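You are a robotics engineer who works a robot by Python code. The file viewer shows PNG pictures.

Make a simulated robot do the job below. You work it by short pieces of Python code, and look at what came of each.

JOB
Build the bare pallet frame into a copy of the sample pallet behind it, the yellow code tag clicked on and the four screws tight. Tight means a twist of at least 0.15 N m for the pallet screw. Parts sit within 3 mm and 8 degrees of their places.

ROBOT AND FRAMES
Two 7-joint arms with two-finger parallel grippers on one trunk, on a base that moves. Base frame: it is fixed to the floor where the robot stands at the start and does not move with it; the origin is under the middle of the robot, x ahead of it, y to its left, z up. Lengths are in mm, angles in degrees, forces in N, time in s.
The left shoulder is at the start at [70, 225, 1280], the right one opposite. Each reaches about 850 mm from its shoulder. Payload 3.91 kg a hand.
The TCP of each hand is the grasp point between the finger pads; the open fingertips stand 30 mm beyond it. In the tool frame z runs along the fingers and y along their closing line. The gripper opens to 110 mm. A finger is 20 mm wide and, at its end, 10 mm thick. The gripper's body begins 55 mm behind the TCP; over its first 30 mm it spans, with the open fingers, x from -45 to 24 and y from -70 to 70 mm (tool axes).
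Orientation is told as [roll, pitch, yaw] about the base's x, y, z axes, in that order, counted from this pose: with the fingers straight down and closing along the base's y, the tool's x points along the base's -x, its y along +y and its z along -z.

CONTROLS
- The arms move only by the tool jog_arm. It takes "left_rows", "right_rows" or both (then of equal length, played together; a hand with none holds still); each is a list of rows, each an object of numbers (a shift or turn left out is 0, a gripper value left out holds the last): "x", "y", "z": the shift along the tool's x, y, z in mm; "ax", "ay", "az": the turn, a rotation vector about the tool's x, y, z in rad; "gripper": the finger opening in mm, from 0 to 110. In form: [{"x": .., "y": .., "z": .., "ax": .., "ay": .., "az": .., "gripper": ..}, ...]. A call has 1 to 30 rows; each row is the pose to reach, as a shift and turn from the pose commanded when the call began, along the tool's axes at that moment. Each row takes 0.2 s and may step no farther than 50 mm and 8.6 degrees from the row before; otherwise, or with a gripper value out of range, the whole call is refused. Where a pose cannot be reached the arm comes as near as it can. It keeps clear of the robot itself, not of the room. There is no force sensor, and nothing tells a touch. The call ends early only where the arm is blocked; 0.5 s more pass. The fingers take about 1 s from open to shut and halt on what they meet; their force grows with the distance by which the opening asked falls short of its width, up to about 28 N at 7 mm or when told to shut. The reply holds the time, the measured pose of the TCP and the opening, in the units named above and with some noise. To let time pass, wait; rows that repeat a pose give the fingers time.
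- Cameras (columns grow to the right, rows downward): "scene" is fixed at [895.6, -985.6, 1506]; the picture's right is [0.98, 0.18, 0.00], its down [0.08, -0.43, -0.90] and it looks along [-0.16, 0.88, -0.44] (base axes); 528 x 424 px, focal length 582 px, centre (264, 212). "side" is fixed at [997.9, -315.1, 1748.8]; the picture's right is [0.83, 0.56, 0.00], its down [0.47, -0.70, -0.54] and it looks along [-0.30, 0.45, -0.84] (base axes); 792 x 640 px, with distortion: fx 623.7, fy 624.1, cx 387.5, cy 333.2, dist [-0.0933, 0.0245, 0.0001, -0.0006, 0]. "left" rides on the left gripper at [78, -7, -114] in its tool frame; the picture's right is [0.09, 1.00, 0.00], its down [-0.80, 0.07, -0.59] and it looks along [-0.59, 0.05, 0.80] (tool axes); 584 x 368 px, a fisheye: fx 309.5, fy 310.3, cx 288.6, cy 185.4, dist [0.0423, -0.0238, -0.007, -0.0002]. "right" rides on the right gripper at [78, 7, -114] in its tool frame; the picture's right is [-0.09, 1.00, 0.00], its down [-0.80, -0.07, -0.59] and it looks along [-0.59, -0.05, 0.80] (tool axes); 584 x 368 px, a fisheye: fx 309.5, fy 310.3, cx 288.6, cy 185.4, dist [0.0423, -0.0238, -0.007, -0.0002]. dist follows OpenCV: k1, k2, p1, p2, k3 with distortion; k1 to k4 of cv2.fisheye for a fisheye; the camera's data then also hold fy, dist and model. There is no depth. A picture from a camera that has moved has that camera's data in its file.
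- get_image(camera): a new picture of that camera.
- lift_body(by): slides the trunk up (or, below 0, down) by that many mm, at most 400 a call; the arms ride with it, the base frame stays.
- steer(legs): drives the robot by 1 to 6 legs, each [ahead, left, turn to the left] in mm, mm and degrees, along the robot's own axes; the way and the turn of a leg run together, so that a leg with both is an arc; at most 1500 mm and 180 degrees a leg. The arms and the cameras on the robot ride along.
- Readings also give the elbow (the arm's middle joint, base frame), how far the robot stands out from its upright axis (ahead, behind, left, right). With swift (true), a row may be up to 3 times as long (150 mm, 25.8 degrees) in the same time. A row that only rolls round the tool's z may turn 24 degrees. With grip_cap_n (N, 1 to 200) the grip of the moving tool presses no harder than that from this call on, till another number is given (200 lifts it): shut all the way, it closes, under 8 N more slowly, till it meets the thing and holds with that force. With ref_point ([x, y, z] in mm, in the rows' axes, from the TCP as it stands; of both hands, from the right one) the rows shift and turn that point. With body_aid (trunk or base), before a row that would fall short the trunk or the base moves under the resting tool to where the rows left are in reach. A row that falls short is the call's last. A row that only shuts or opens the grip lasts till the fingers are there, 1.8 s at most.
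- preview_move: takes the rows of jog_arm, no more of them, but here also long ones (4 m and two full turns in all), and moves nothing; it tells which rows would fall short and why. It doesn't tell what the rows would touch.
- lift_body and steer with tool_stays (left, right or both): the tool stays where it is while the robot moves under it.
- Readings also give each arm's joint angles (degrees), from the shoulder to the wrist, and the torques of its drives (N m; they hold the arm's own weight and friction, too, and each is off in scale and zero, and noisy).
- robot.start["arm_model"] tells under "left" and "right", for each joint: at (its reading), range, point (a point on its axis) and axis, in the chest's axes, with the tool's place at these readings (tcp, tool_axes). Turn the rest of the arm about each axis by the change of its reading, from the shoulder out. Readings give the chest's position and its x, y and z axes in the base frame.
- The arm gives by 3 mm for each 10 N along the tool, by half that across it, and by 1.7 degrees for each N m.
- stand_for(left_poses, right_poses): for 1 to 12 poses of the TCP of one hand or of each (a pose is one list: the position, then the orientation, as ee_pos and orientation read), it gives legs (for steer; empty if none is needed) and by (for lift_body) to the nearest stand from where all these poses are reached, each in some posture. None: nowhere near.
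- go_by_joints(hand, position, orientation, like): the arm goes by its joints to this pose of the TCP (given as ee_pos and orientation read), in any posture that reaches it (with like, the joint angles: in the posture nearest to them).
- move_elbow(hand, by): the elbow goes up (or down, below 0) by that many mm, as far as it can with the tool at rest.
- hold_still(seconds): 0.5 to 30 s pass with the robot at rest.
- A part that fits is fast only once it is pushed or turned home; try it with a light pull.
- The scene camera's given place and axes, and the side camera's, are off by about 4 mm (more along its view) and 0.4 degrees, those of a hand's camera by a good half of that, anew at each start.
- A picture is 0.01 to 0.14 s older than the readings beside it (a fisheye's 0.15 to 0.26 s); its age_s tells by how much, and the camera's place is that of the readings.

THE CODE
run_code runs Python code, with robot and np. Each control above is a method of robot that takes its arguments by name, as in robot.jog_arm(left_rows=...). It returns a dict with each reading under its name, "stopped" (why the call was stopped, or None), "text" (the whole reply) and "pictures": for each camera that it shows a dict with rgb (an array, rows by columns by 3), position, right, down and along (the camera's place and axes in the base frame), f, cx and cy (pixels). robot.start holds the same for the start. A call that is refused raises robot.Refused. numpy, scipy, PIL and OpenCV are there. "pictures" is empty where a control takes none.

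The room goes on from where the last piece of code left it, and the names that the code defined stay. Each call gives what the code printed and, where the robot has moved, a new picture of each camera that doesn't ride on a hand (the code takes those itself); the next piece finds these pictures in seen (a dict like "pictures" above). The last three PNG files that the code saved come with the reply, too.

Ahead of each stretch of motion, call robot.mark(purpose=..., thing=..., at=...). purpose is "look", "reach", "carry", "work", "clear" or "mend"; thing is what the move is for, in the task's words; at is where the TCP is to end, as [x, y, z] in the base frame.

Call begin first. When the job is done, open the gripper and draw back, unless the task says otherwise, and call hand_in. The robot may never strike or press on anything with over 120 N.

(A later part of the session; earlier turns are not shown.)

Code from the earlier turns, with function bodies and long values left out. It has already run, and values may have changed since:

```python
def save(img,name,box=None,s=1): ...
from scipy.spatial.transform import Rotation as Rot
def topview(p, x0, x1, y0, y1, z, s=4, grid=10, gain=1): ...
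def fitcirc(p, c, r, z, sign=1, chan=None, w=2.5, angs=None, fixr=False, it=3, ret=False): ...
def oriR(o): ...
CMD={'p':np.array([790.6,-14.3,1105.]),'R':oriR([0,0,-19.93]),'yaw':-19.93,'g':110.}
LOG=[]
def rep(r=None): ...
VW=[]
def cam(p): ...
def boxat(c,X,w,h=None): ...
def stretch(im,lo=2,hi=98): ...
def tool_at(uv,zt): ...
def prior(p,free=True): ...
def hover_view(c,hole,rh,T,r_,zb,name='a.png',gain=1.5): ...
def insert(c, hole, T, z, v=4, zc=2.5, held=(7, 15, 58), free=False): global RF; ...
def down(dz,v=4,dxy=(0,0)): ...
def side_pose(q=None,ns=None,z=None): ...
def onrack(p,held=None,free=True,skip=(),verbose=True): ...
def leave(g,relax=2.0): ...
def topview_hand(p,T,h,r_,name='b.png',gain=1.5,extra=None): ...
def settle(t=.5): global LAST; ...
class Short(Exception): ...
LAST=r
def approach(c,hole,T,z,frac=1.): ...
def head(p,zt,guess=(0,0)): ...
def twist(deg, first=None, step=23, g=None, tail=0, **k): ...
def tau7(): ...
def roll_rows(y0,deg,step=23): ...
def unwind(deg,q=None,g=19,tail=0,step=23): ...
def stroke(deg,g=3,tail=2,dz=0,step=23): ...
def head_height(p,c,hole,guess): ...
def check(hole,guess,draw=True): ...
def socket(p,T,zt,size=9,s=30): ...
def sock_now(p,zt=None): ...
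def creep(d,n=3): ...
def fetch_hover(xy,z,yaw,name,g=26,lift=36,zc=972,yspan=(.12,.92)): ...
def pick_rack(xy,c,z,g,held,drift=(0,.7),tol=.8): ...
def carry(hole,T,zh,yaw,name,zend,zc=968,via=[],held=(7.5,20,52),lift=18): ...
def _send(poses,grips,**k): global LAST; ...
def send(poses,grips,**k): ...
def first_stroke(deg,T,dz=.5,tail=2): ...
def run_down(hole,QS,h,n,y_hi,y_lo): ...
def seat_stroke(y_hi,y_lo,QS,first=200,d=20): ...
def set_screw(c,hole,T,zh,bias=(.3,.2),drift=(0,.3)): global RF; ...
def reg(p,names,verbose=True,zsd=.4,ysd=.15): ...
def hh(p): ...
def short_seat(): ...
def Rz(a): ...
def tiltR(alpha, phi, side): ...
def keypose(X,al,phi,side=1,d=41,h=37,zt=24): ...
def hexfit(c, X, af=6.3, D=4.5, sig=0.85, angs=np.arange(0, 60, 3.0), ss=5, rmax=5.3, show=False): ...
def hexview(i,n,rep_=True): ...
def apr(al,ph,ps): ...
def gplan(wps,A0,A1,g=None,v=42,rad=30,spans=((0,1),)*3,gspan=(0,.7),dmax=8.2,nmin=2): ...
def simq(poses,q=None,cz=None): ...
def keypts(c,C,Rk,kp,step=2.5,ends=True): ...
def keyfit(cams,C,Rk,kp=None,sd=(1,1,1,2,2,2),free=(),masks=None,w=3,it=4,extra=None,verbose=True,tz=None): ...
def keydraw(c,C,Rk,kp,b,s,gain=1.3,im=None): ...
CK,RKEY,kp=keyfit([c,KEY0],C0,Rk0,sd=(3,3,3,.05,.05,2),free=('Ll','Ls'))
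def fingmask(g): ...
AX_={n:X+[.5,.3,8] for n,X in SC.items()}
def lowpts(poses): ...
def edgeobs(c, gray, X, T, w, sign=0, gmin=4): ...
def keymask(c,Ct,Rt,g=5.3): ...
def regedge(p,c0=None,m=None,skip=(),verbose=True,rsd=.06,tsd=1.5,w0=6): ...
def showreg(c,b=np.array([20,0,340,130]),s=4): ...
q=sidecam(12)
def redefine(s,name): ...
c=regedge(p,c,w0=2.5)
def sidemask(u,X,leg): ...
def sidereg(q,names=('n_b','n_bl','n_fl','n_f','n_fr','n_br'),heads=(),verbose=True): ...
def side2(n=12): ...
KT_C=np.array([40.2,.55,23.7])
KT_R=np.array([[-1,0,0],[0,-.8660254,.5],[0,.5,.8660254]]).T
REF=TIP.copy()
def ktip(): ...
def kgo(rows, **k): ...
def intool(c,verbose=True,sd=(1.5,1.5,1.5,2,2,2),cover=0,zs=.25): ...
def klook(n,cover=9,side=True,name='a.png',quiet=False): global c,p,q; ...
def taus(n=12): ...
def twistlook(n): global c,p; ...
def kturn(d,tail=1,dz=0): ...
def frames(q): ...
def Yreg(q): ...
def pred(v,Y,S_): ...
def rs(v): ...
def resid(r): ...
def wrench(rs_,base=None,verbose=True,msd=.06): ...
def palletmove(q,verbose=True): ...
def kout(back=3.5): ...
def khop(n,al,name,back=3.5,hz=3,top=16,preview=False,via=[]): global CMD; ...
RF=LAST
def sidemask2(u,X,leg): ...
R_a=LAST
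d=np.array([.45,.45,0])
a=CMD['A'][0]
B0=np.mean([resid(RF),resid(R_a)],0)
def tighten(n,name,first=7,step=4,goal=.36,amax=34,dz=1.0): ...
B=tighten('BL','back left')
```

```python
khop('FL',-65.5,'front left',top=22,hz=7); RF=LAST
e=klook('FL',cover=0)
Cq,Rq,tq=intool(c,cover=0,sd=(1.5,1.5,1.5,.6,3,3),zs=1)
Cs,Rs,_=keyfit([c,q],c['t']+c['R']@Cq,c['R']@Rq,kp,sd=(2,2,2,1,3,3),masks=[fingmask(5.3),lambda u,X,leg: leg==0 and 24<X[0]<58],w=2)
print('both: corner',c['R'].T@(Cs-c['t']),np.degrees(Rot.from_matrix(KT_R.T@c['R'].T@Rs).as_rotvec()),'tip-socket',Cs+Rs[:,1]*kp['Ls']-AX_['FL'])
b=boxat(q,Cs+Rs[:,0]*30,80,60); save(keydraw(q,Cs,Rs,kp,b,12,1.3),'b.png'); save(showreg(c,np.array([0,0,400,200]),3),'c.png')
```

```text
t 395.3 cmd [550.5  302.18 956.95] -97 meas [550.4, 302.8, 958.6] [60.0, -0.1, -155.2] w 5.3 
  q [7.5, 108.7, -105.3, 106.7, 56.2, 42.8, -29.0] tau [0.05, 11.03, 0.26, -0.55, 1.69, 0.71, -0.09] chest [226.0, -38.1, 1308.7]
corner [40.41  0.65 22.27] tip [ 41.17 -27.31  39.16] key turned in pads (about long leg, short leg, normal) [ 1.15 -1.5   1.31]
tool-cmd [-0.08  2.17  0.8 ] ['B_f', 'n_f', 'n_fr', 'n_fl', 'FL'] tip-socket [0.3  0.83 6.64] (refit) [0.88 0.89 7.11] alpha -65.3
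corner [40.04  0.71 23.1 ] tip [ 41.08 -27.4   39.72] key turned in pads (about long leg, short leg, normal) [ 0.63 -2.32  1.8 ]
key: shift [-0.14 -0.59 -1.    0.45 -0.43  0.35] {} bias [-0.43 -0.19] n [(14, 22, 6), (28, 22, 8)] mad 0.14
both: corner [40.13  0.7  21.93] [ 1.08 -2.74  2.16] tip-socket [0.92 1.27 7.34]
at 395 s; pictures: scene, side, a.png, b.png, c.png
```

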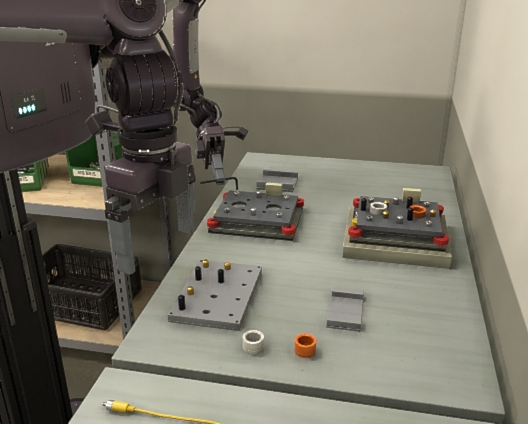

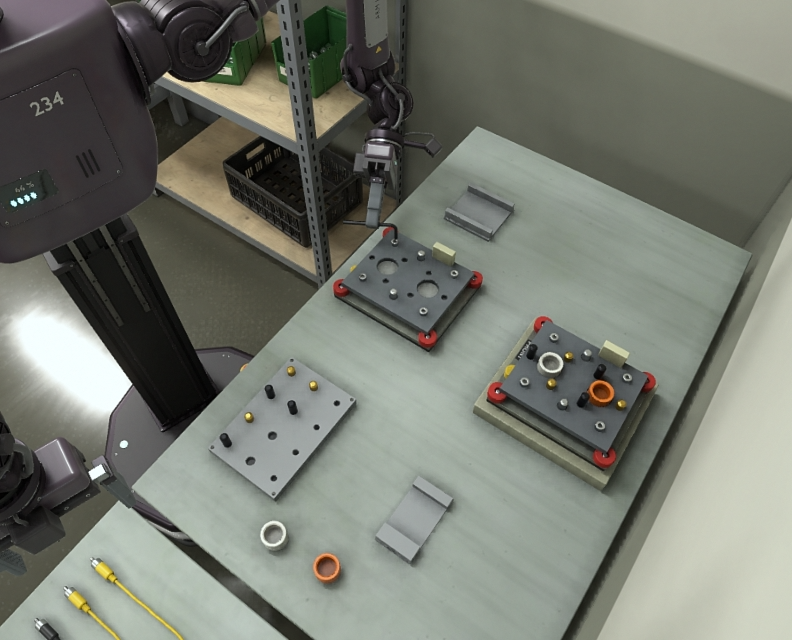

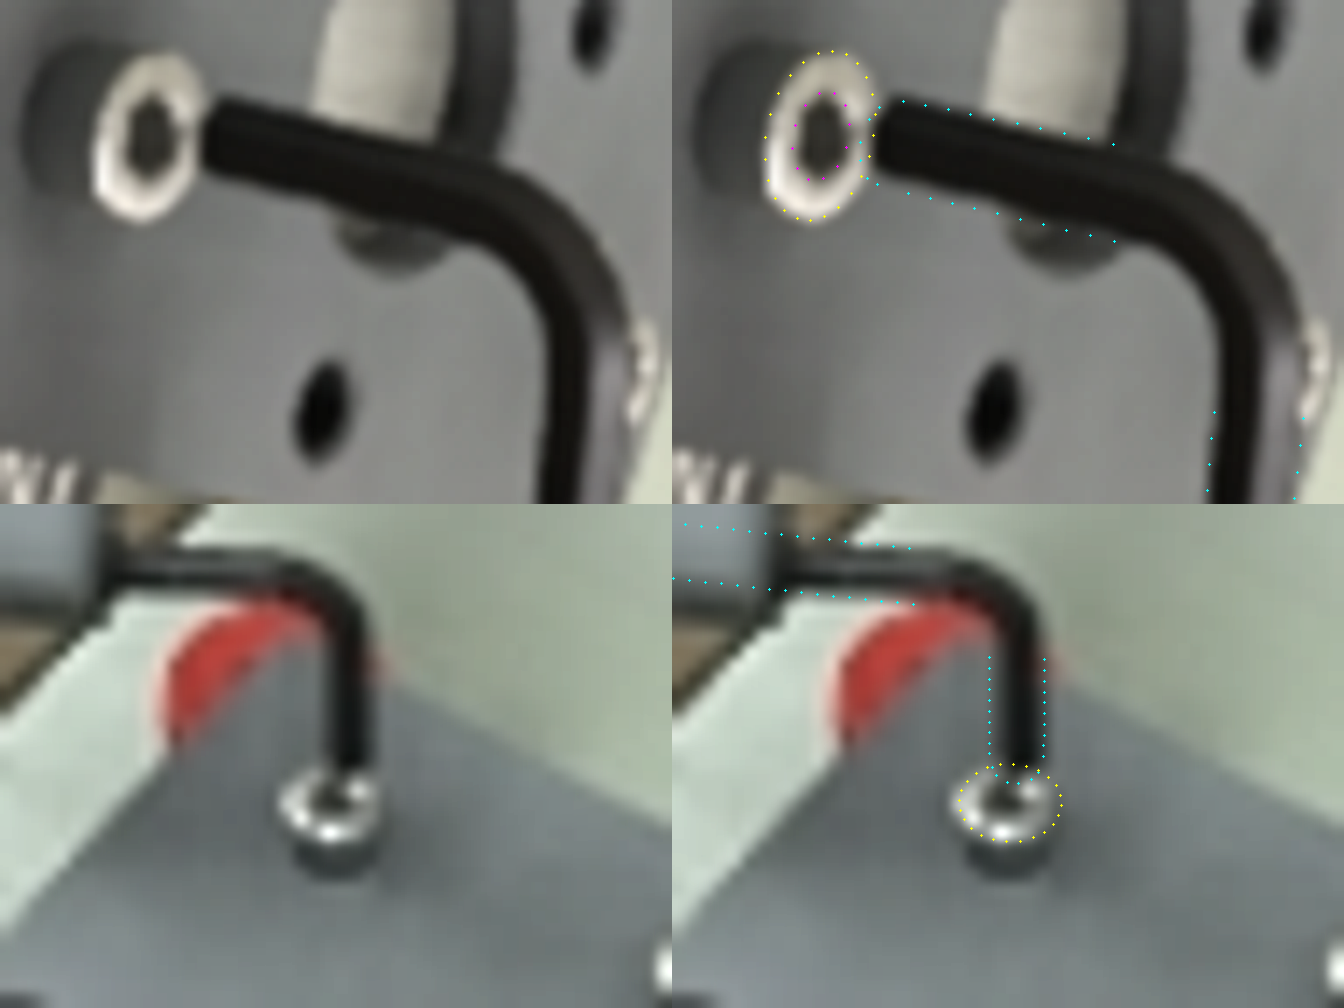

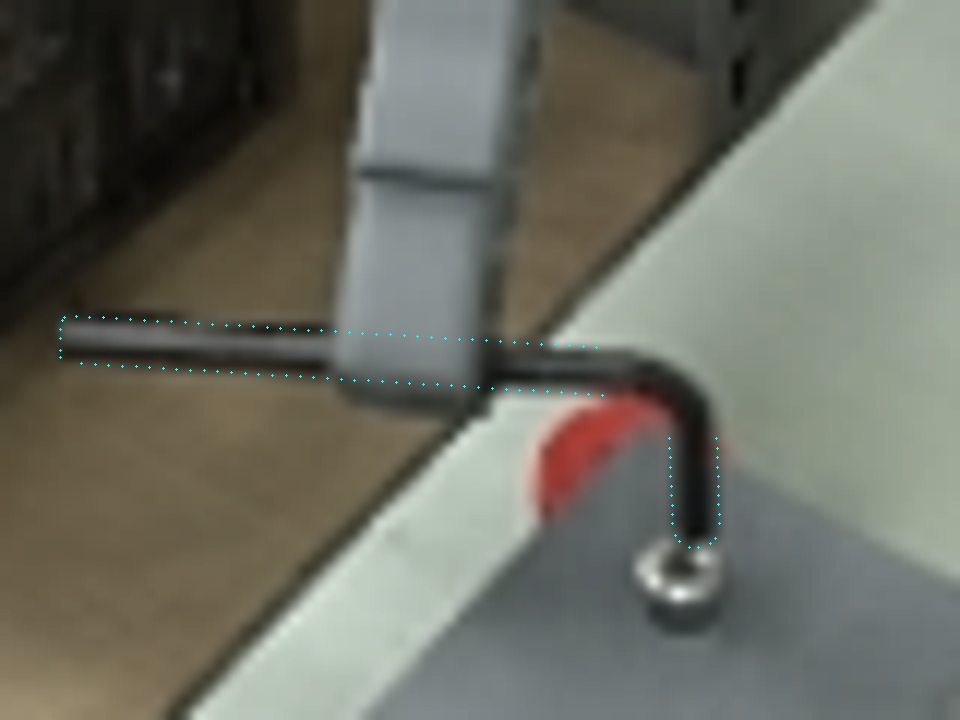

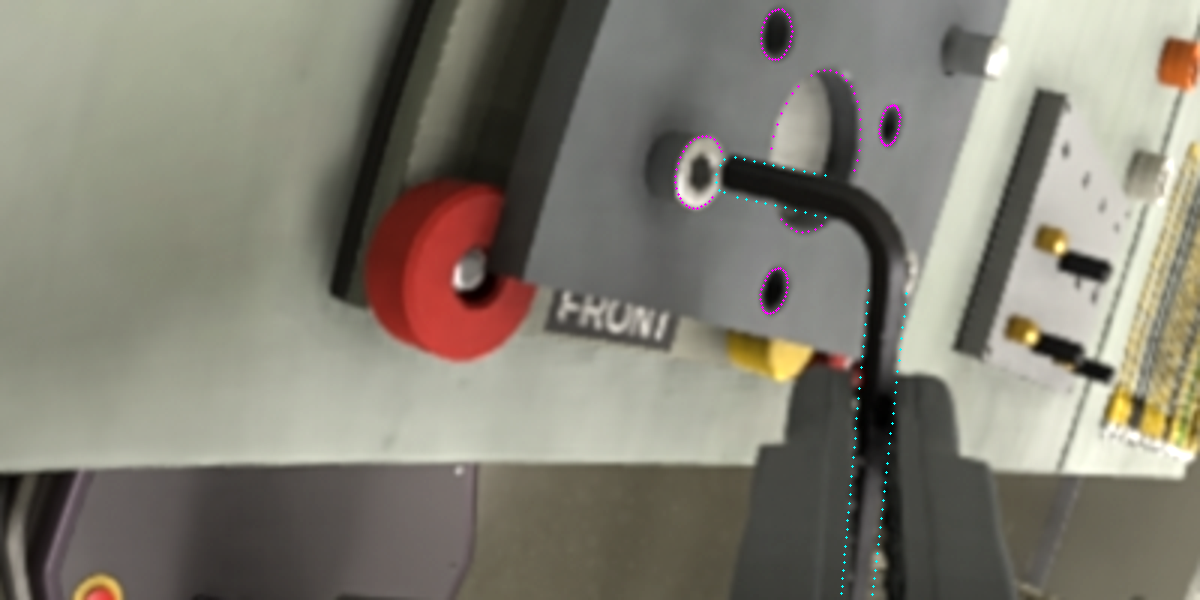

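```python
Ct=c['R'].T@(Cs-c['t']); Rt=KT_R@Rot.from_rotvec(np.radians([.8,-2.5,1.9])).as_matrix(); TIP=c['R'].T@(Cs+Rs[:,1]*kp['Ls']-c['t']); Ct=TIP-Rt[:,1]*kp['Ls']; print(Ct,TIP); KT_C[2]=(Ct+Rt[:,0]*Ct[0])[2]; print(KT_C)
REF=TIP.copy(); RCOR=KT_R@Rt.T
def kR(al): return apr(al,60,-90)@RCOR
def kgo(rows,**k):
    t0=ktip(); poses=[(t0+np.array(d,float)-kR(al)@REF,kR(al)) for d,al in rows]
    r=send(poses,[0]*len(poses),ref_point=REF,**k)
    if not k.get('preview'): CMD['A']=(rows[-1][1],60,-90)
    return r
print(hexfit(c,AX_['FL'],angs=np.arange(0,60,6.),af=6.4,rmax=4.8))
robot.mark(purpose='work',thing='hex key into the front left screw',at=(AX_['FL']-[0,0,3.2]-kR(-65.5)@TIP).tolist())
d=np.array([-1.,-1.3,0]); a=-65.5; kgo([(d*.6+[0,0,-1.5],a),(d+[0,0,-4],a)]+[(d+[0,0,-6.],a)]*3); rep(); R_a=LAST
e=klook('FL',cover=9)
```

```text
[40.28  0.78 22.06] [ 41.37 -27.28  38.76]
[40.2   0.55 24.25]
(array([-0.32, -0.21, 41.97,  5.56]), np.float64(6.93461954106815), np.float64(9.296320543442969))
t 396.3 cmd [551.16 302.89 952.57] -97 meas [550.3, 304.0, 954.5] [59.5, -2.2, -158.0] w 5.3 
  q [7.1, 108.2, -103.0, 104.9, 53.2, 45.7, -28.3] tau [-0.23, 11.16, 0.31, 0.04, 1.47, 0.48, -0.17] chest [226.1, -38.0, 1308.7]
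corner [40.06  0.78 21.58] tip [ 41.6  -27.33  38.16] key turned in pads (about long leg, short leg, normal) [ 0.62 -2.92  2.69]
tool-cmd [0.38 3.81 1.12] ['B_f', 'n_f', 'n_fr', 'n_fl', 'FL', 'FR'] tip-socket [0.29 1.28 1.59] (refit) [0.31 1.87 1.83] alpha -69.2
at 396 s; pictures: scene, side, a.png
```

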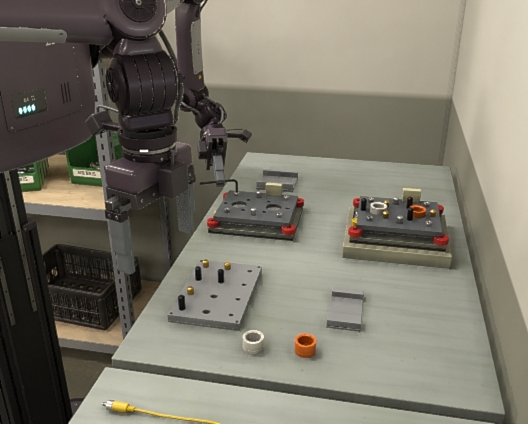

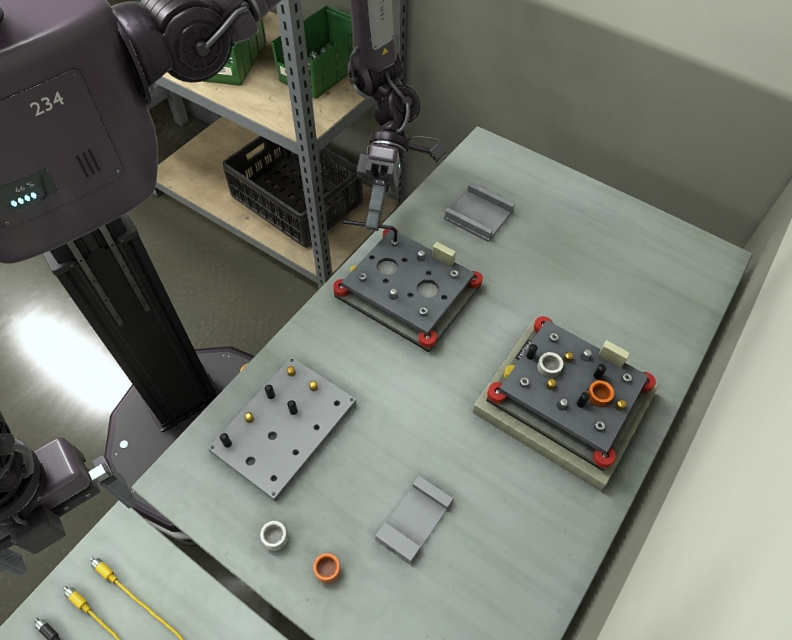

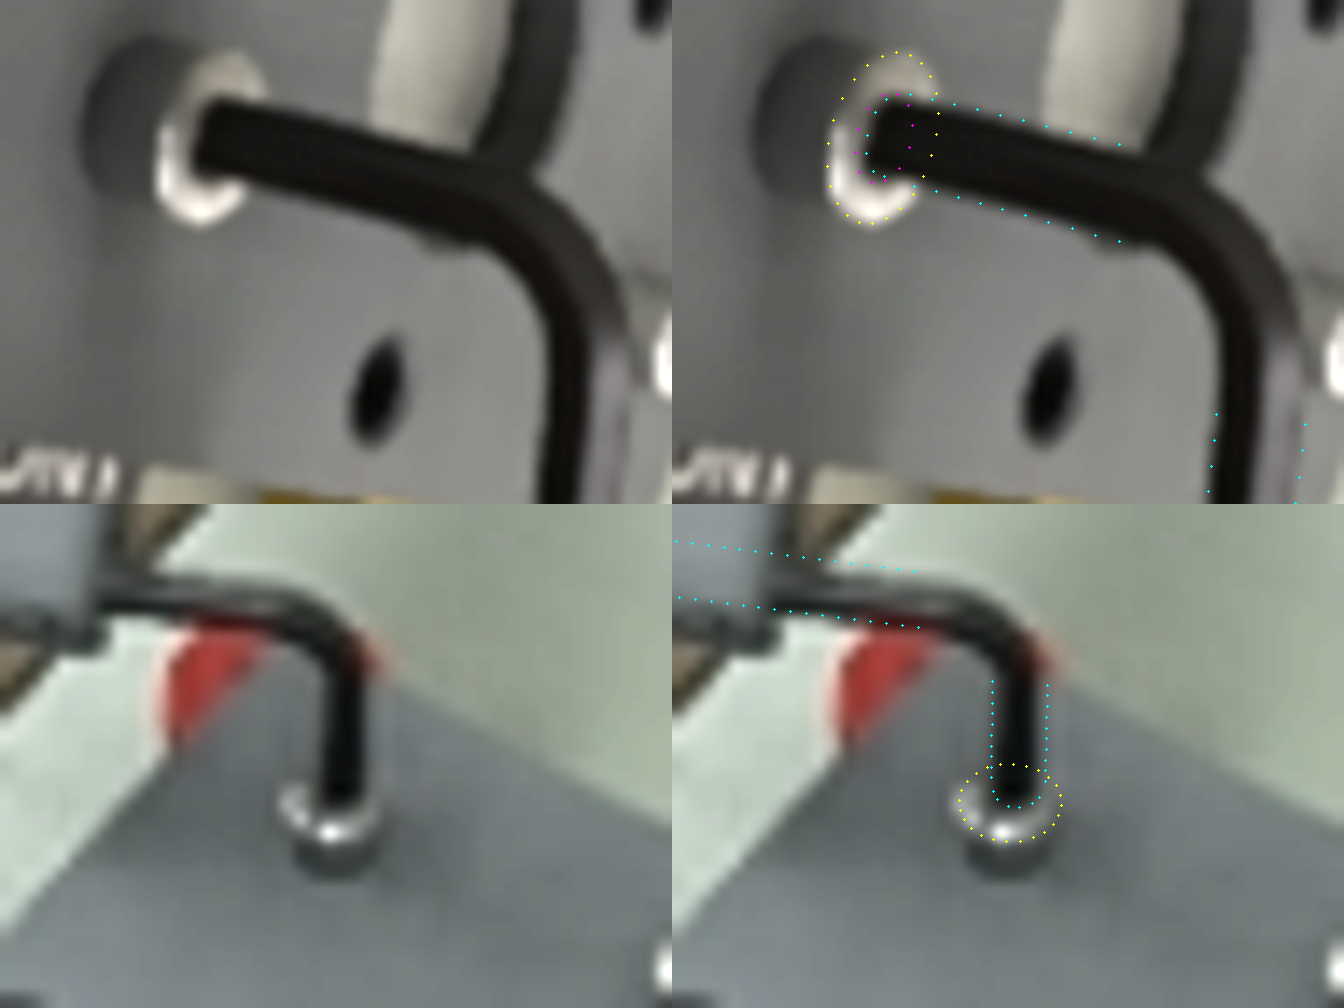

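```python
d=np.array([-.35,-1.25,0]); a=-68.; kgo([(d,a)]+[(d+[0,0,-.9],a)]*3); rep(); R_b=LAST
e=klook('FL',cover=9)
```

```text
t 397.2 cmd [550.98 303.57 951.67] -97 meas [551.1, 304.0, 952.6] [59.5, -2.2, -160.5] w 5.3 
  q [6.6, 108.2, -101.6, 104.0, 51.7, 47.7, -29.4] tau [-0.43, 11.02, 0.12, -0.39, 1.44, 0.71, -0.11] chest [226.1, -38.0, 1308.7]
corner [40.21  0.68 21.74] tip [ 41.5  -27.45  38.32] key turned in pads (about long leg, short leg, normal) [ 0.56 -2.87  2.24]
tool-cmd [0.68 3.87 1.39] ['B_f', 'n_f', 'n_fr', 'n_fl', 'FL', 'FR'] tip-socket [0.17 0.04 0.9 ] (refit) [0.13 0.53 0.97] alpha -71.8
at 397 s; pictures: scene, side, a.png
```

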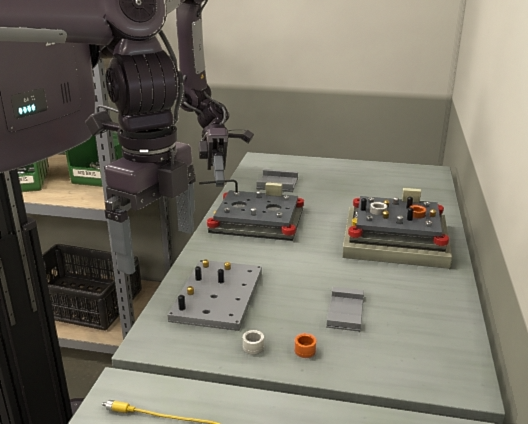

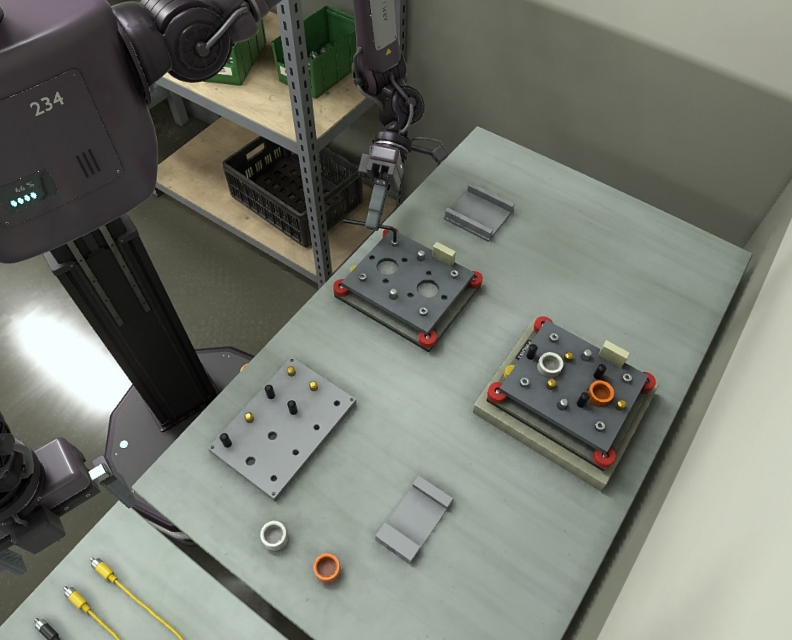

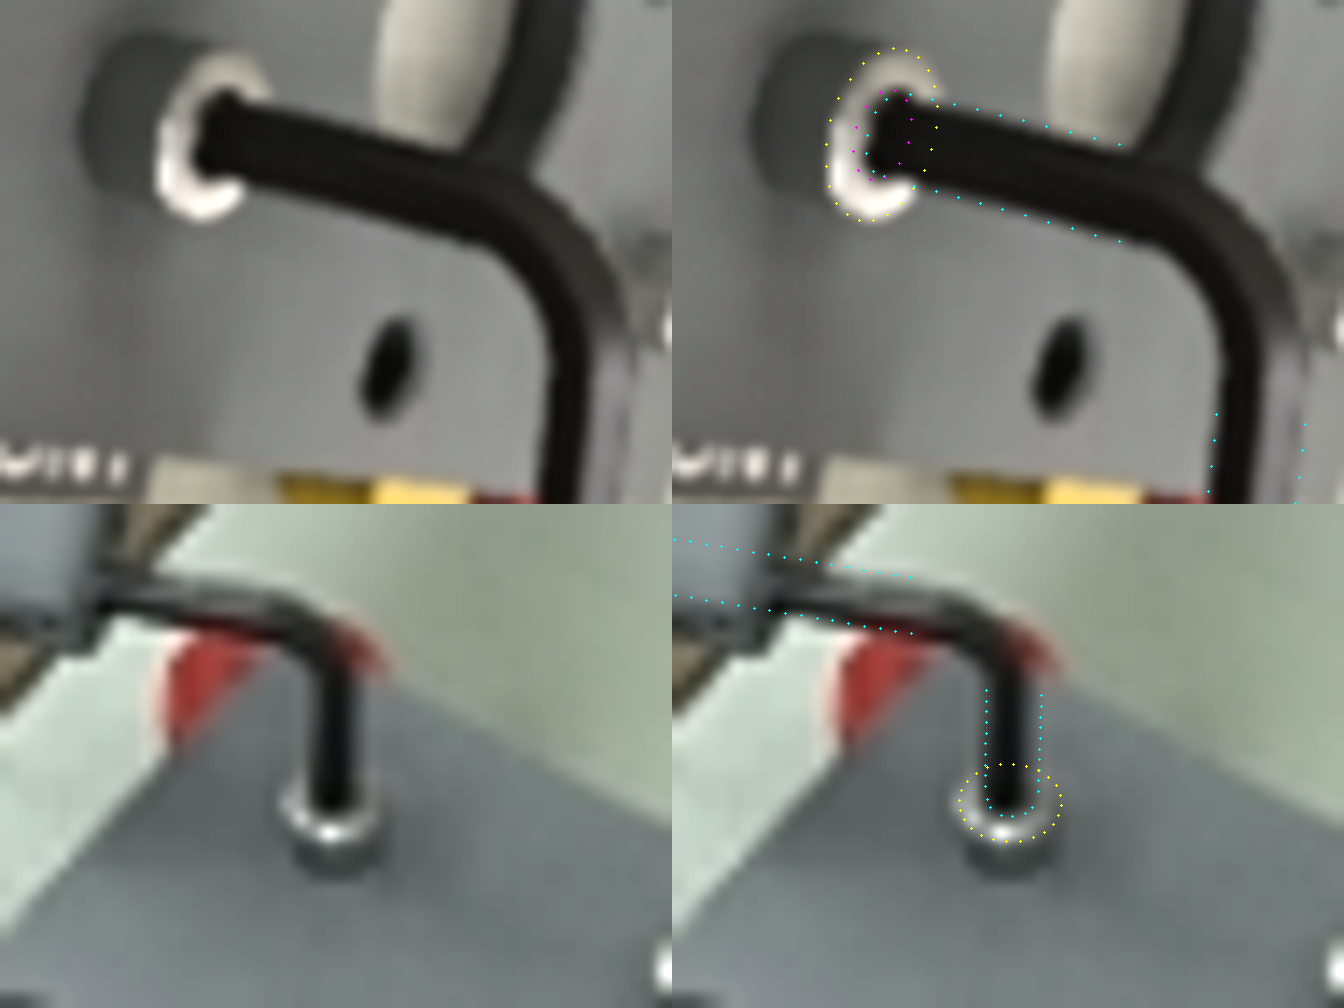

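```python
d=np.array([0,-.05,0]); a=CMD['A'][0]; kgo([(d+[0,0,-1.],a),(d+[0,0,-2.2],a)]+[(d+[0,0,-3.2],a)]*3); rep()
B0=np.mean([resid(R_b),resid(R_a)],0); wrench(LAST,B0)
e=klook('FL',cover=13)
```

```text
t 398.3 cmd [550.98 303.52 948.47] -97 meas [550.3, 303.4, 950.0] [59.5, -2.0, -160.3] w 5.3 
  q [6.7, 107.6, -101.8, 103.6, 51.9, 47.4, -29.5] tau [-1.16, 10.53, -0.26, 0.6, 1.06, 1.06, -0.1] chest [226.3, -37.9, 1308.7]
F [-1.85 -1.16 -0.64] clockwise twist 0.07 +- 0.10 chi 0.5
corner [40.26  0.68 21.89] tip [ 41.34 -27.48  38.42] key turned in pads (about long leg, short leg, normal) [ 0.46 -2.82  1.89]
tool-cmd [0.46 4.41 1.77] ['B_f', 'n_f', 'n_fr', 'n_fl', 'FL', 'FR'] tip-socket [ 0.13  0.69 -1.76] (refit) [-0.02  1.05 -1.76] alpha -71.5
at 398 s; pictures: scene, side, a.png
```

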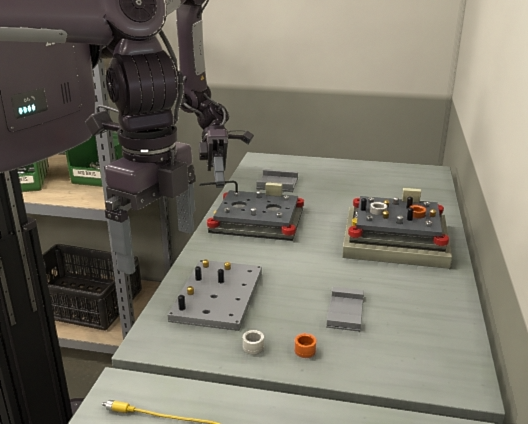

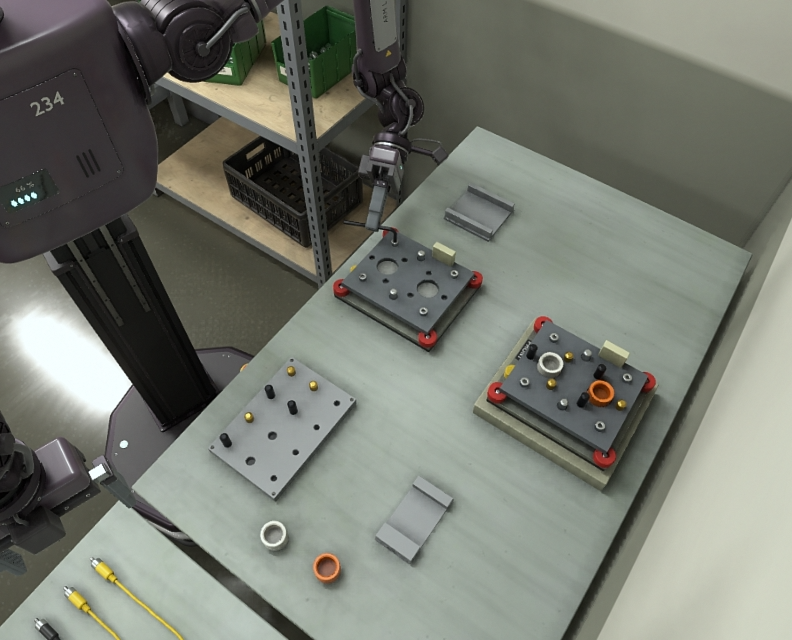

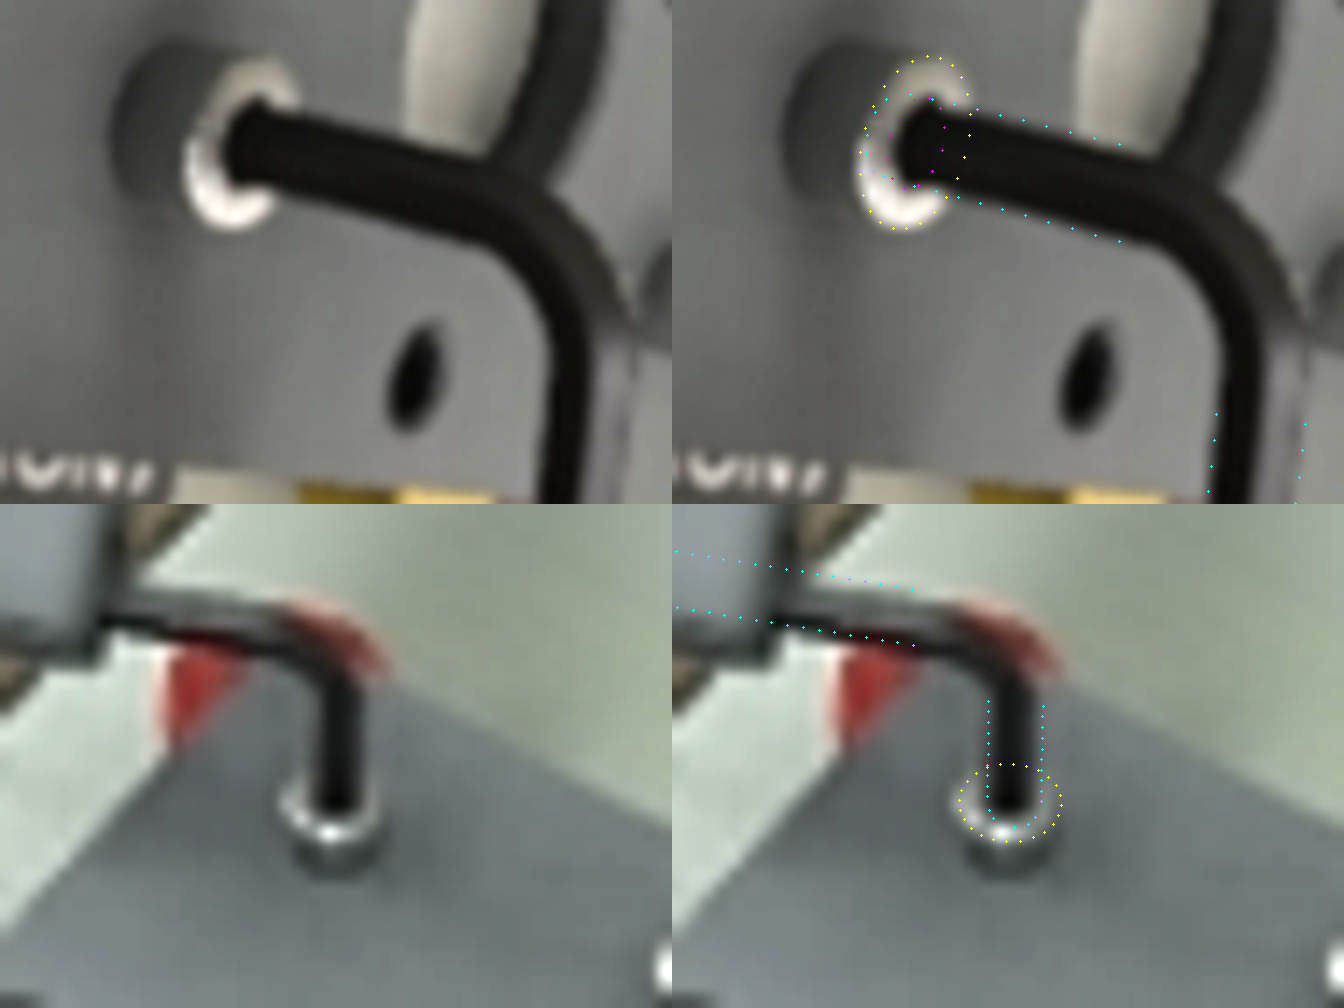

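```python
a=CMD['A'][0]; kgo([([0,.3,-1.],a)]+[([0,.3,-1.5],a)]*2); wrench(LAST,B0); e=klook('FL',cover=13,side=False)
def tighten(n,name,B,first=7,step=4,amax=30,dz=.3):
    a0=CMD['A'][0]; robot.mark(purpose='work',thing='tighten the %s screw with the hex key'%name,at=(ktip()-kR(a0-16)@REF).tolist())
    lag=lambda r:np.degrees(Rot.from_matrix(oriR(r['left_orientation'])@CMD['R'].T).as_rotvec()); l0=lag(LAST); hit=0
    kturn(first,dz=dz)
    while True:
        d7=resid(LAST)[6]-B[6]; print('turned',a0-CMD['A'][0],'dtau7 %.2f'%d7,'lag',lag(LAST)-l0,'w',LAST['left_width'],end=' '); F,t=wrench(LAST,B); hit=hit+1 if t>.24 else 0
        if (t>.38 and hit>=2 and d7<-.18) or t>.8 or a0-CMD['A'][0]>=amax: break
        kturn(step if t<.24 else 3)
if e[2]<-2.4:
    tighten('FL','front left',B0); e=klook('FL',cover=13)
```

```text
F [-0.32 -0.09 -0.28] clockwise twist 0.05 +- 0.11 chi 1.4
corner [40.21  0.7  21.9 ] tip [ 41.36 -27.45  38.45] key turned in pads (about long leg, short leg, normal) [ 0.49 -2.73  2.  ]
tool-cmd [0.55 4.24 2.65] ['B_f', 'n_f', 'n_fr', 'n_fl', 'FL', 'FR'] tip-socket [ 0.09  0.72 -2.5 ] (refit) [-0.04  1.05 -2.49] alpha -71.6
turned 7.0 dtau7 -0.09 lag [ 0.24 -0.01  0.19] w 5.3 F [-0.91 -0.54  0.4 ] clockwise twist 0.25 +- 0.11 chi 1.5
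turned 10.0 dtau7 -0.10 lag [0.13 0.07 0.3 ] w 5.3 F [0.07 0.37 0.09] clockwise twist 0.12 +- 0.11 chi 1.6
turned 14.0 dtau7 -0.14 lag [ 0.27 -0.1   0.29] w 5.4 F [ 1.13  1.2  -3.45] clockwise twist 0.48 +- 0.11 chi 1.3
turned 17.0 dtau7 -0.12 lag [0.06 0.19 0.4 ] w 5.4 F [ 1.91  1.05 -0.95] clockwise twist 0.16 +- 0.12 chi 1.8
turned 21.0 dtau7 -0.23 lag [0.29 0.3  0.09] w 5.4 F [ 3.58  1.66 -4.51] clockwise twist 0.60 +- 0.12 chi 1.5
turned 24.0 dtau7 -0.18 lag [0.01 0.23 0.  ] w 5.4 F [ 4.44  2.28 -3.52] clockwise twist 0.48 +- 0.13 chi 1.9
turned 27.0 dtau7 -0.24 lag [0.23 0.22 0.5 ] w 5.4 F [ 3.44  2.09 -2.06] clockwise twist 0.57 +- 0.13 chi 1.5
corner [39.83  0.18 22.04] tip [ 40.79 -27.88  38.75] key turned in pads (about long leg, short leg, normal) [ 0.81 -2.72  1.66]
tool-cmd [0.95 2.79 2.71] ['B_f', 'n_f', 'FL', 'FR'] tip-socket [ 0.83  0.25 -2.88] (refit) [ 0.26  0.64 -3.37] alpha -97.5
at 404 s; pictures: scene, side, a.png
```

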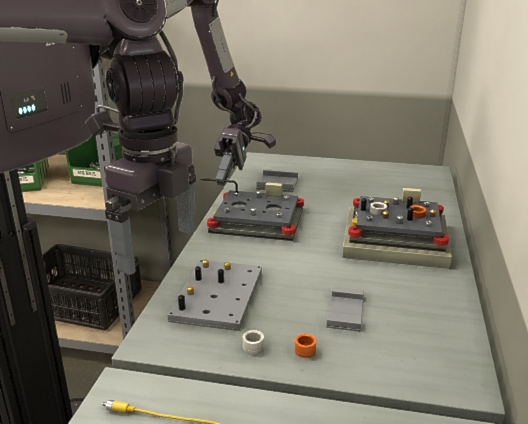

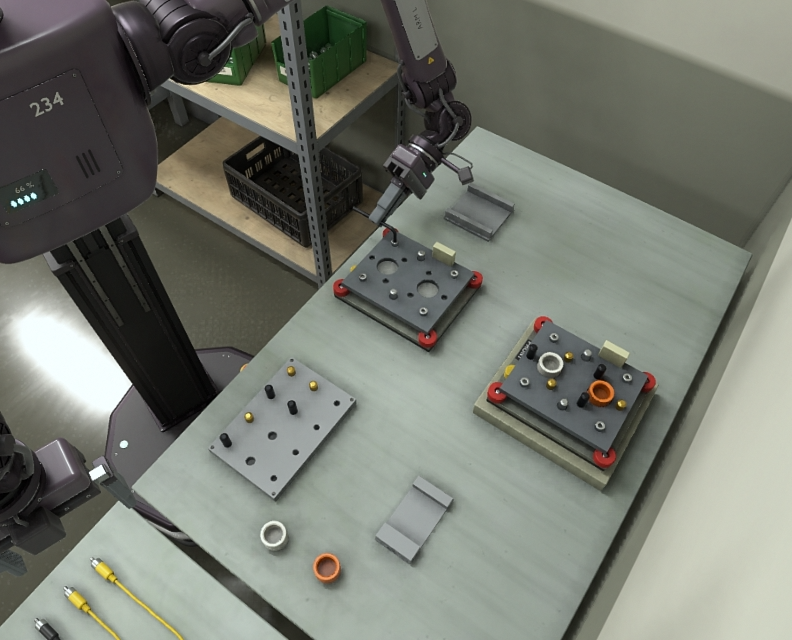

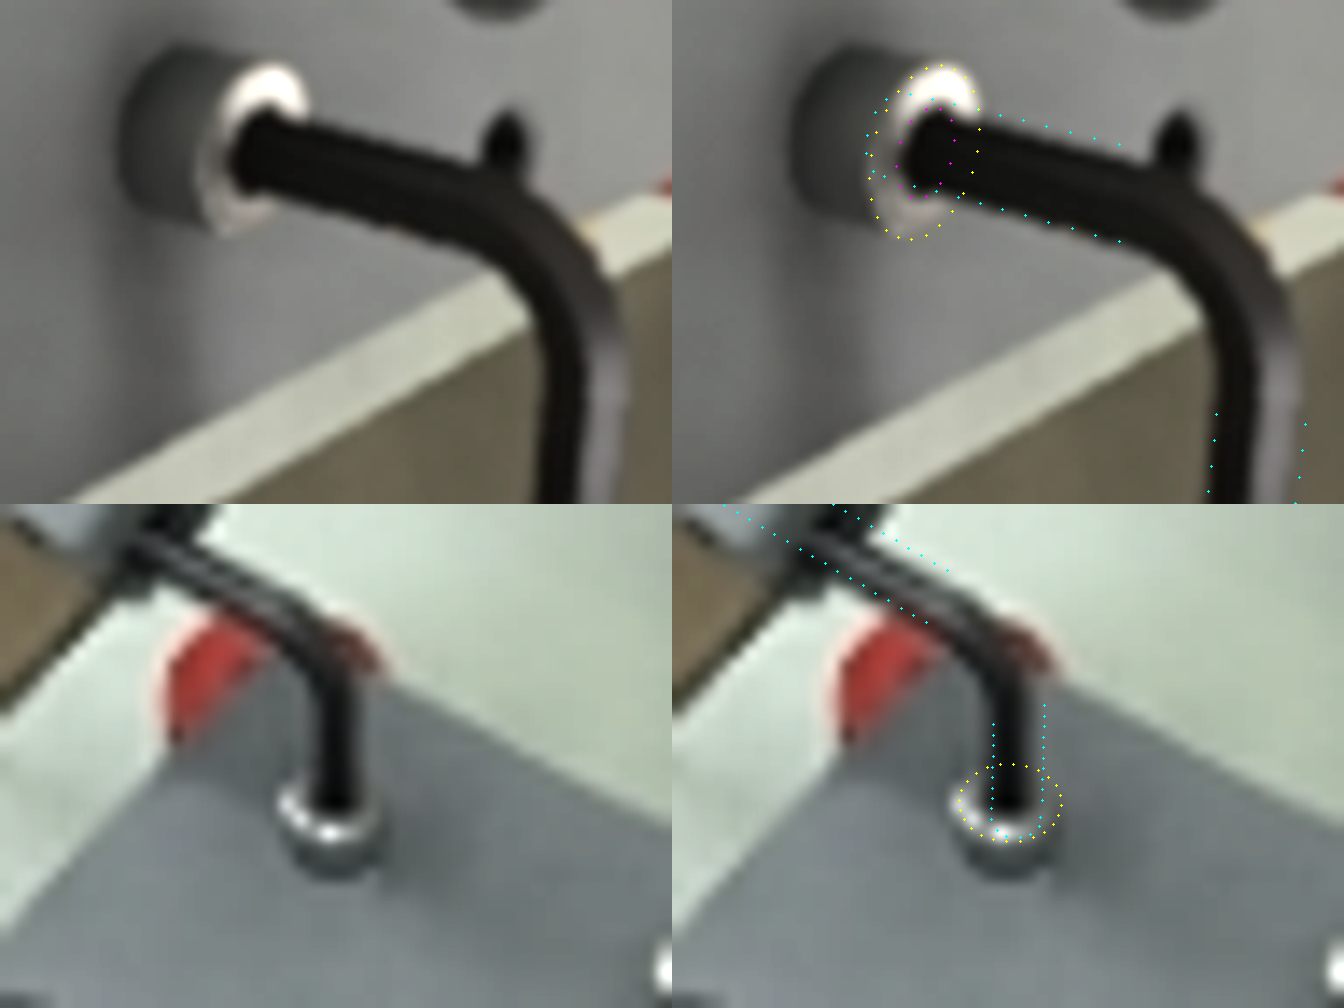

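```python
KOFF=np.array([.3,3.2,1.3])
def khop(n,al,name,back=3.5,hz=3,top=16,preview=False,via=[]):
    sv=dict(CMD); t0=ktip(); first=[(t0+np.array(d)-kR(a)@REF,kR(a)) for d,a in kout(back)]; A0=(CMD['A'][0]+back,60,-90); A1=(al,60,-90)
    CMD['p']=t0+[0,0,8]; CMD['R']=apr(*A0); tg=AX_[n]+[0,0,hz]-KOFF; zt=AX_[n][2]+top
    ps,_=gplan([np.r_[t0[:2],zt]]+via+[np.r_[tg[:2],zt],tg+[0,0,3]],A0,A1,rad=12,v=24,spans=((.08,.9),)*3,dmax=6); CMD.update(sv)
    ps+=[(tg+[0,0,1],ps[-1][1])]+[(tg,ps[-1][1])]*3; poses=first+[(t-R@RCOR@REF,R@RCOR) for t,R in ps]
    if preview: print(len(poses)); simq(poses); return print(send(poses,[0]*len(poses),preview=True,ref_point=REF)['text'])
    robot.mark(purpose='carry',thing='hex key to the %s screw'%name,at=(AX_[n]-kR(al)@REF).tolist())
    send(poses,[0]*len(poses),ref_point=REF); CMD['A']=A1; rep()
khop('FR',-68,'front right',top=18,hz=7); RF=LAST
e=klook('FR',cover=0)
Cq,Rq,tq=intool(c,cover=0,sd=(1.5,1.5,1.5,.6,3,3),zs=1)
Cs,Rs,_=keyfit([c,q],c['t']+c['R']@Cq,c['R']@Rq,kp,sd=(2,2,2,1,3,3),masks=[fingmask(5.3),lambda u,X,leg: leg==0 and 24<X[0]<58],w=2)
print('both: corner',c['R'].T@(Cs-c['t']),np.degrees(Rot.from_matrix(KT_R.T@c['R'].T@Rs).as_rotvec()),'tip-socket',Cs+Rs[:,1]*kp['Ls']-AX_['FR'],'leg',Rs[:,1])
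b=boxat(q,Cs+Rs[:,0]*30,80,60); save(keydraw(q,Cs,Rs,kp,b,12,1.3),'b.png'); print(hexfit(c,AX_['FR'],angs=np.arange(0,60,6.),af=6.4,rmax=4.8)); palletmove(q)
```

```text
t 406.7 cmd [548.97 207.97 957.72] -97 meas [547.4, 209.5, 959.3] [59.4, -2.1, -160.6] w 5.3 
  q [4.5, 110.5, -93.2, 120.8, 38.3, 35.5, -40.6] tau [0.78, 9.6, 1.27, 1.63, 1.4, 0.92, -0.13] chest [226.0, -39.7, 1312.9]
corner [40.21  0.62 20.86] tip [ 41.82 -27.41  37.58] key turned in pads (about long leg, short leg, normal) [ 0.91 -4.08  2.8 ]
tool-cmd [0.07 3.75 1.41] ['B_f', 'n_f', 'FL', 'FR'] tip-socket [-0.31  0.44  7.05] (refit) [-0.23  1.61  7.53] alpha -71.7
corner [40.02  0.63 21.24] tip [ 41.78 -27.44  37.87] key turned in pads (about long leg, short leg, normal) [ 0.77 -4.69  3.05]
key: shift [-0.09 -0.25 -0.45  0.32 -0.07  0.04] {} bias [-0.44 -0.04] n [(14, 22, 6), (37, 22, 12)] mad 0.16
both: corner [40.07  0.62 20.72] [ 1.09 -4.75  3.11] tip-socket [-0.2   1.66  7.6 ] leg [ 0.02  0.   -1.  ]
(array([-0.07, -0.14, 21.6 ,  5.69]), np.float64(10.179653108811442), np.float64(12.950253452685676))
pallet shift [ 0.03 -0.21] turn 0.18 [('n_f', [-0.0, -0.2]), ('n_b', [0.2, 0.1]), ('n_br', [0.6, -0.5]), ('BL', [-0.1, 0.0]), ('FL', [-0.4, -0.2]), ('FR', [-0.0, -0.7])]
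at 407 s; pictures: scene, side, a.png, b.png
```

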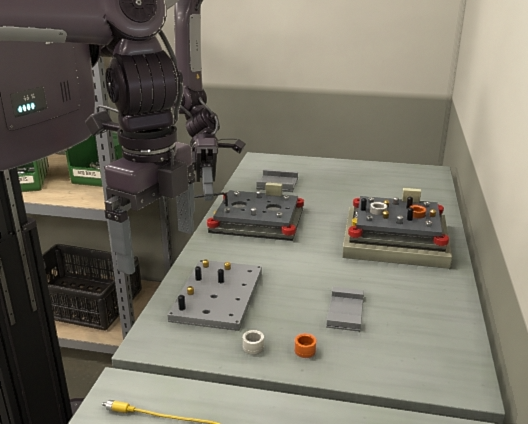

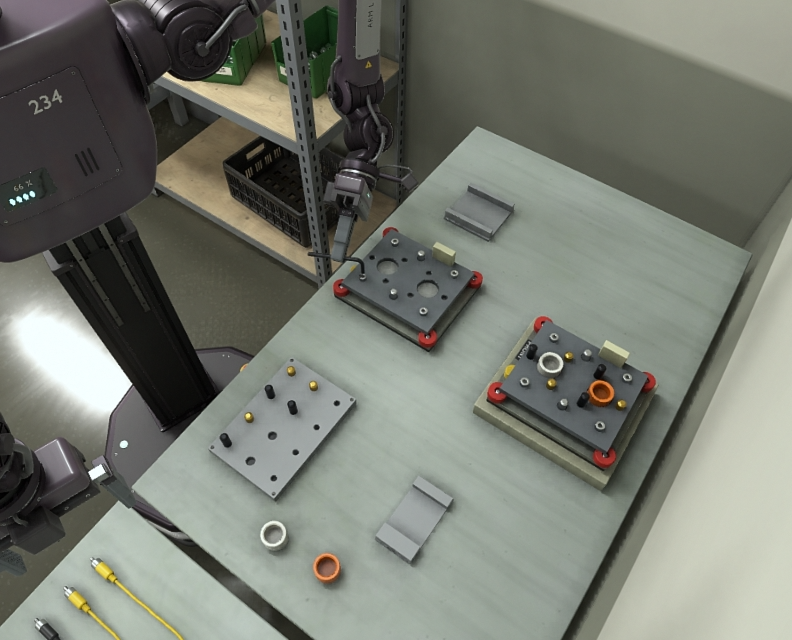

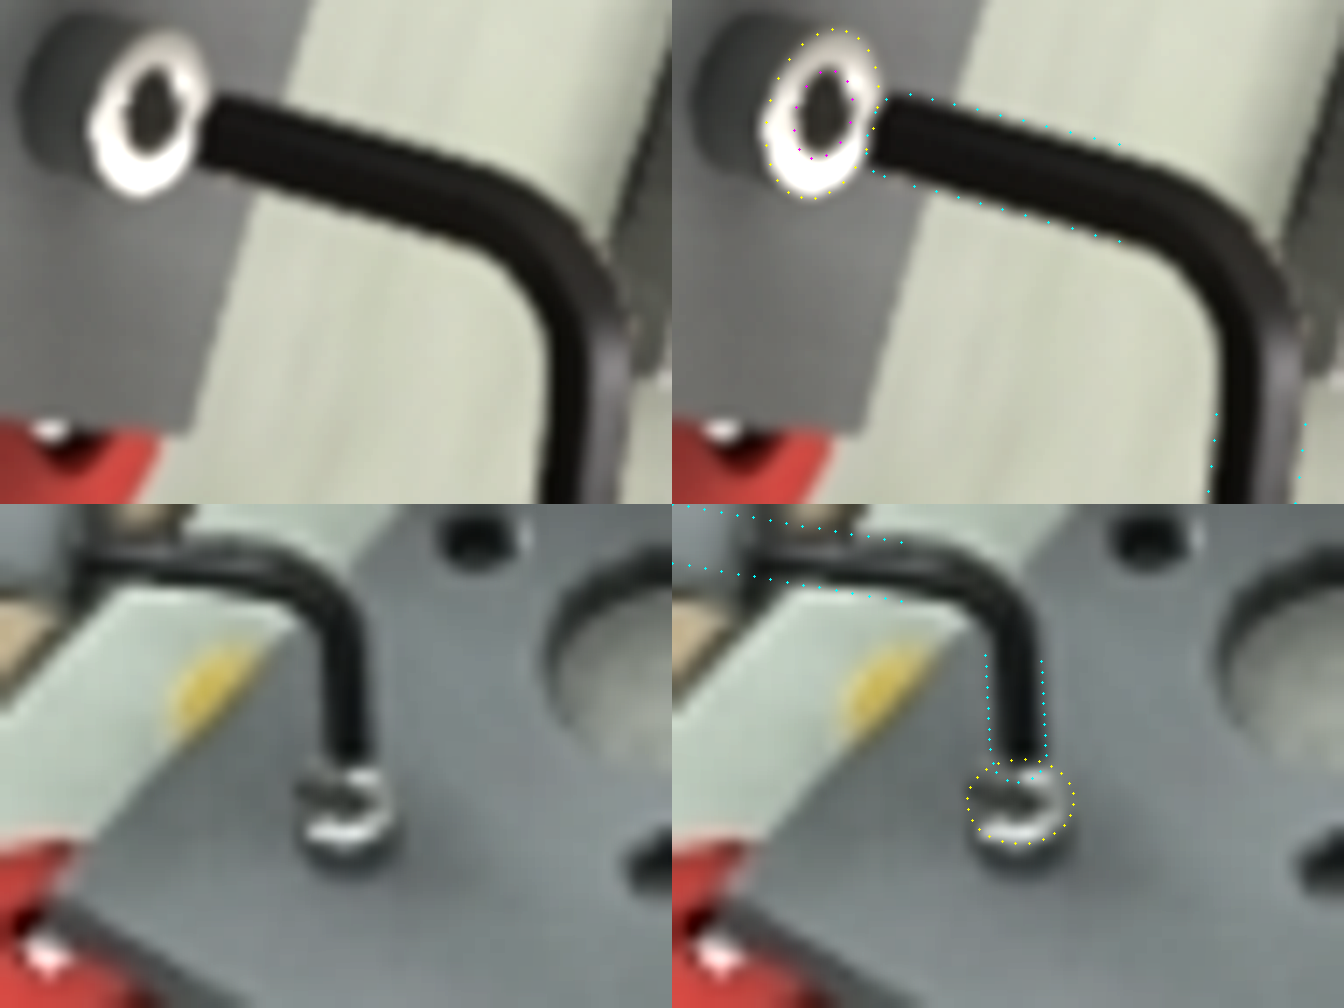

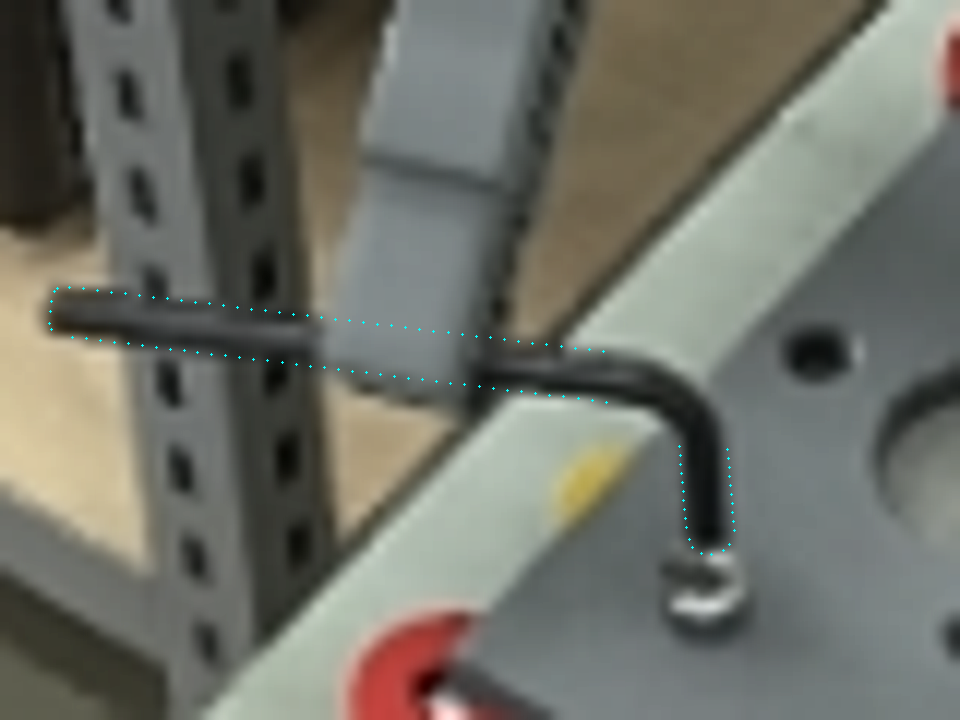

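```python
Rt=KT_R@Rot.from_rotvec(np.radians([.9,-4.6,3.0])).as_matrix(); TIP=c['R'].T@(Cs+Rs[:,1]*kp['Ls']-c['t']); Ct=TIP-Rt[:,1]*kp['Ls']; KT_C[2]=(Ct+Rt[:,0]*Ct[0])[2]; print(Ct,TIP,KT_C)
REF=TIP.copy(); RCOR=KT_R@Rt.T
robot.mark(purpose='work',thing='hex key into the front right screw',at=(AX_['FR']-[0,0,3.2]-kR(-68)@TIP).tolist())
d=np.array([-.1,-2.0,0]); a=-68; kgo([(d*.6+[0,0,-1.5],a),(d+[0,0,-4.5],a)]+[(d+[0,0,-6.7],a)]*3); rep(); R_a=LAST
e=klook('FR',cover=9)
c89=cam(VW[89]); X=fitcirc(c89,AX_['FR'],3.3,AX_['FR'][2],w=2.2,it=5)[0]; c5=cam(VW[-2]); X5=AX_['FR']
save(np.hstack([stretch(topview(cc,Y[0]-8,Y[0]+8,Y[1]-8,Y[1]+8,Y[2],s=30,grid=0),1,99) for cc,Y in((c89,X),(c5,X5))]),'b.png')
```

```text
[40.13  0.67 20.81] [ 41.86 -27.36  37.51] [40.2   0.55 24.65]
t 407.8 cmd [549.87 207.82 951.81] -97 meas [549.8, 208.4, 952.4] [59.1, -2.9, -162.6] w 5.3 
  q [4.4, 109.5, -91.2, 119.2, 35.6, 37.0, -40.7] tau [1.31, 9.96, 1.45, 1.99, 1.34, 0.73, -0.14] chest [226.1, -39.6, 1313.0]
corner [40.16  0.61 20.57] tip [ 42.   -27.5   37.12] key turned in pads (about long leg, short leg, normal) [ 0.62 -4.89  3.22]
tool-cmd [0.88 3.51 1.45] ['B_f', 'n_f', 'FL', 'FR'] tip-socket [ 0.63 -0.37  1.04] (refit) [0.65 0.06 1.11] alpha -74.3
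at 408 s; pictures: scene, side, a.png, b.png
```

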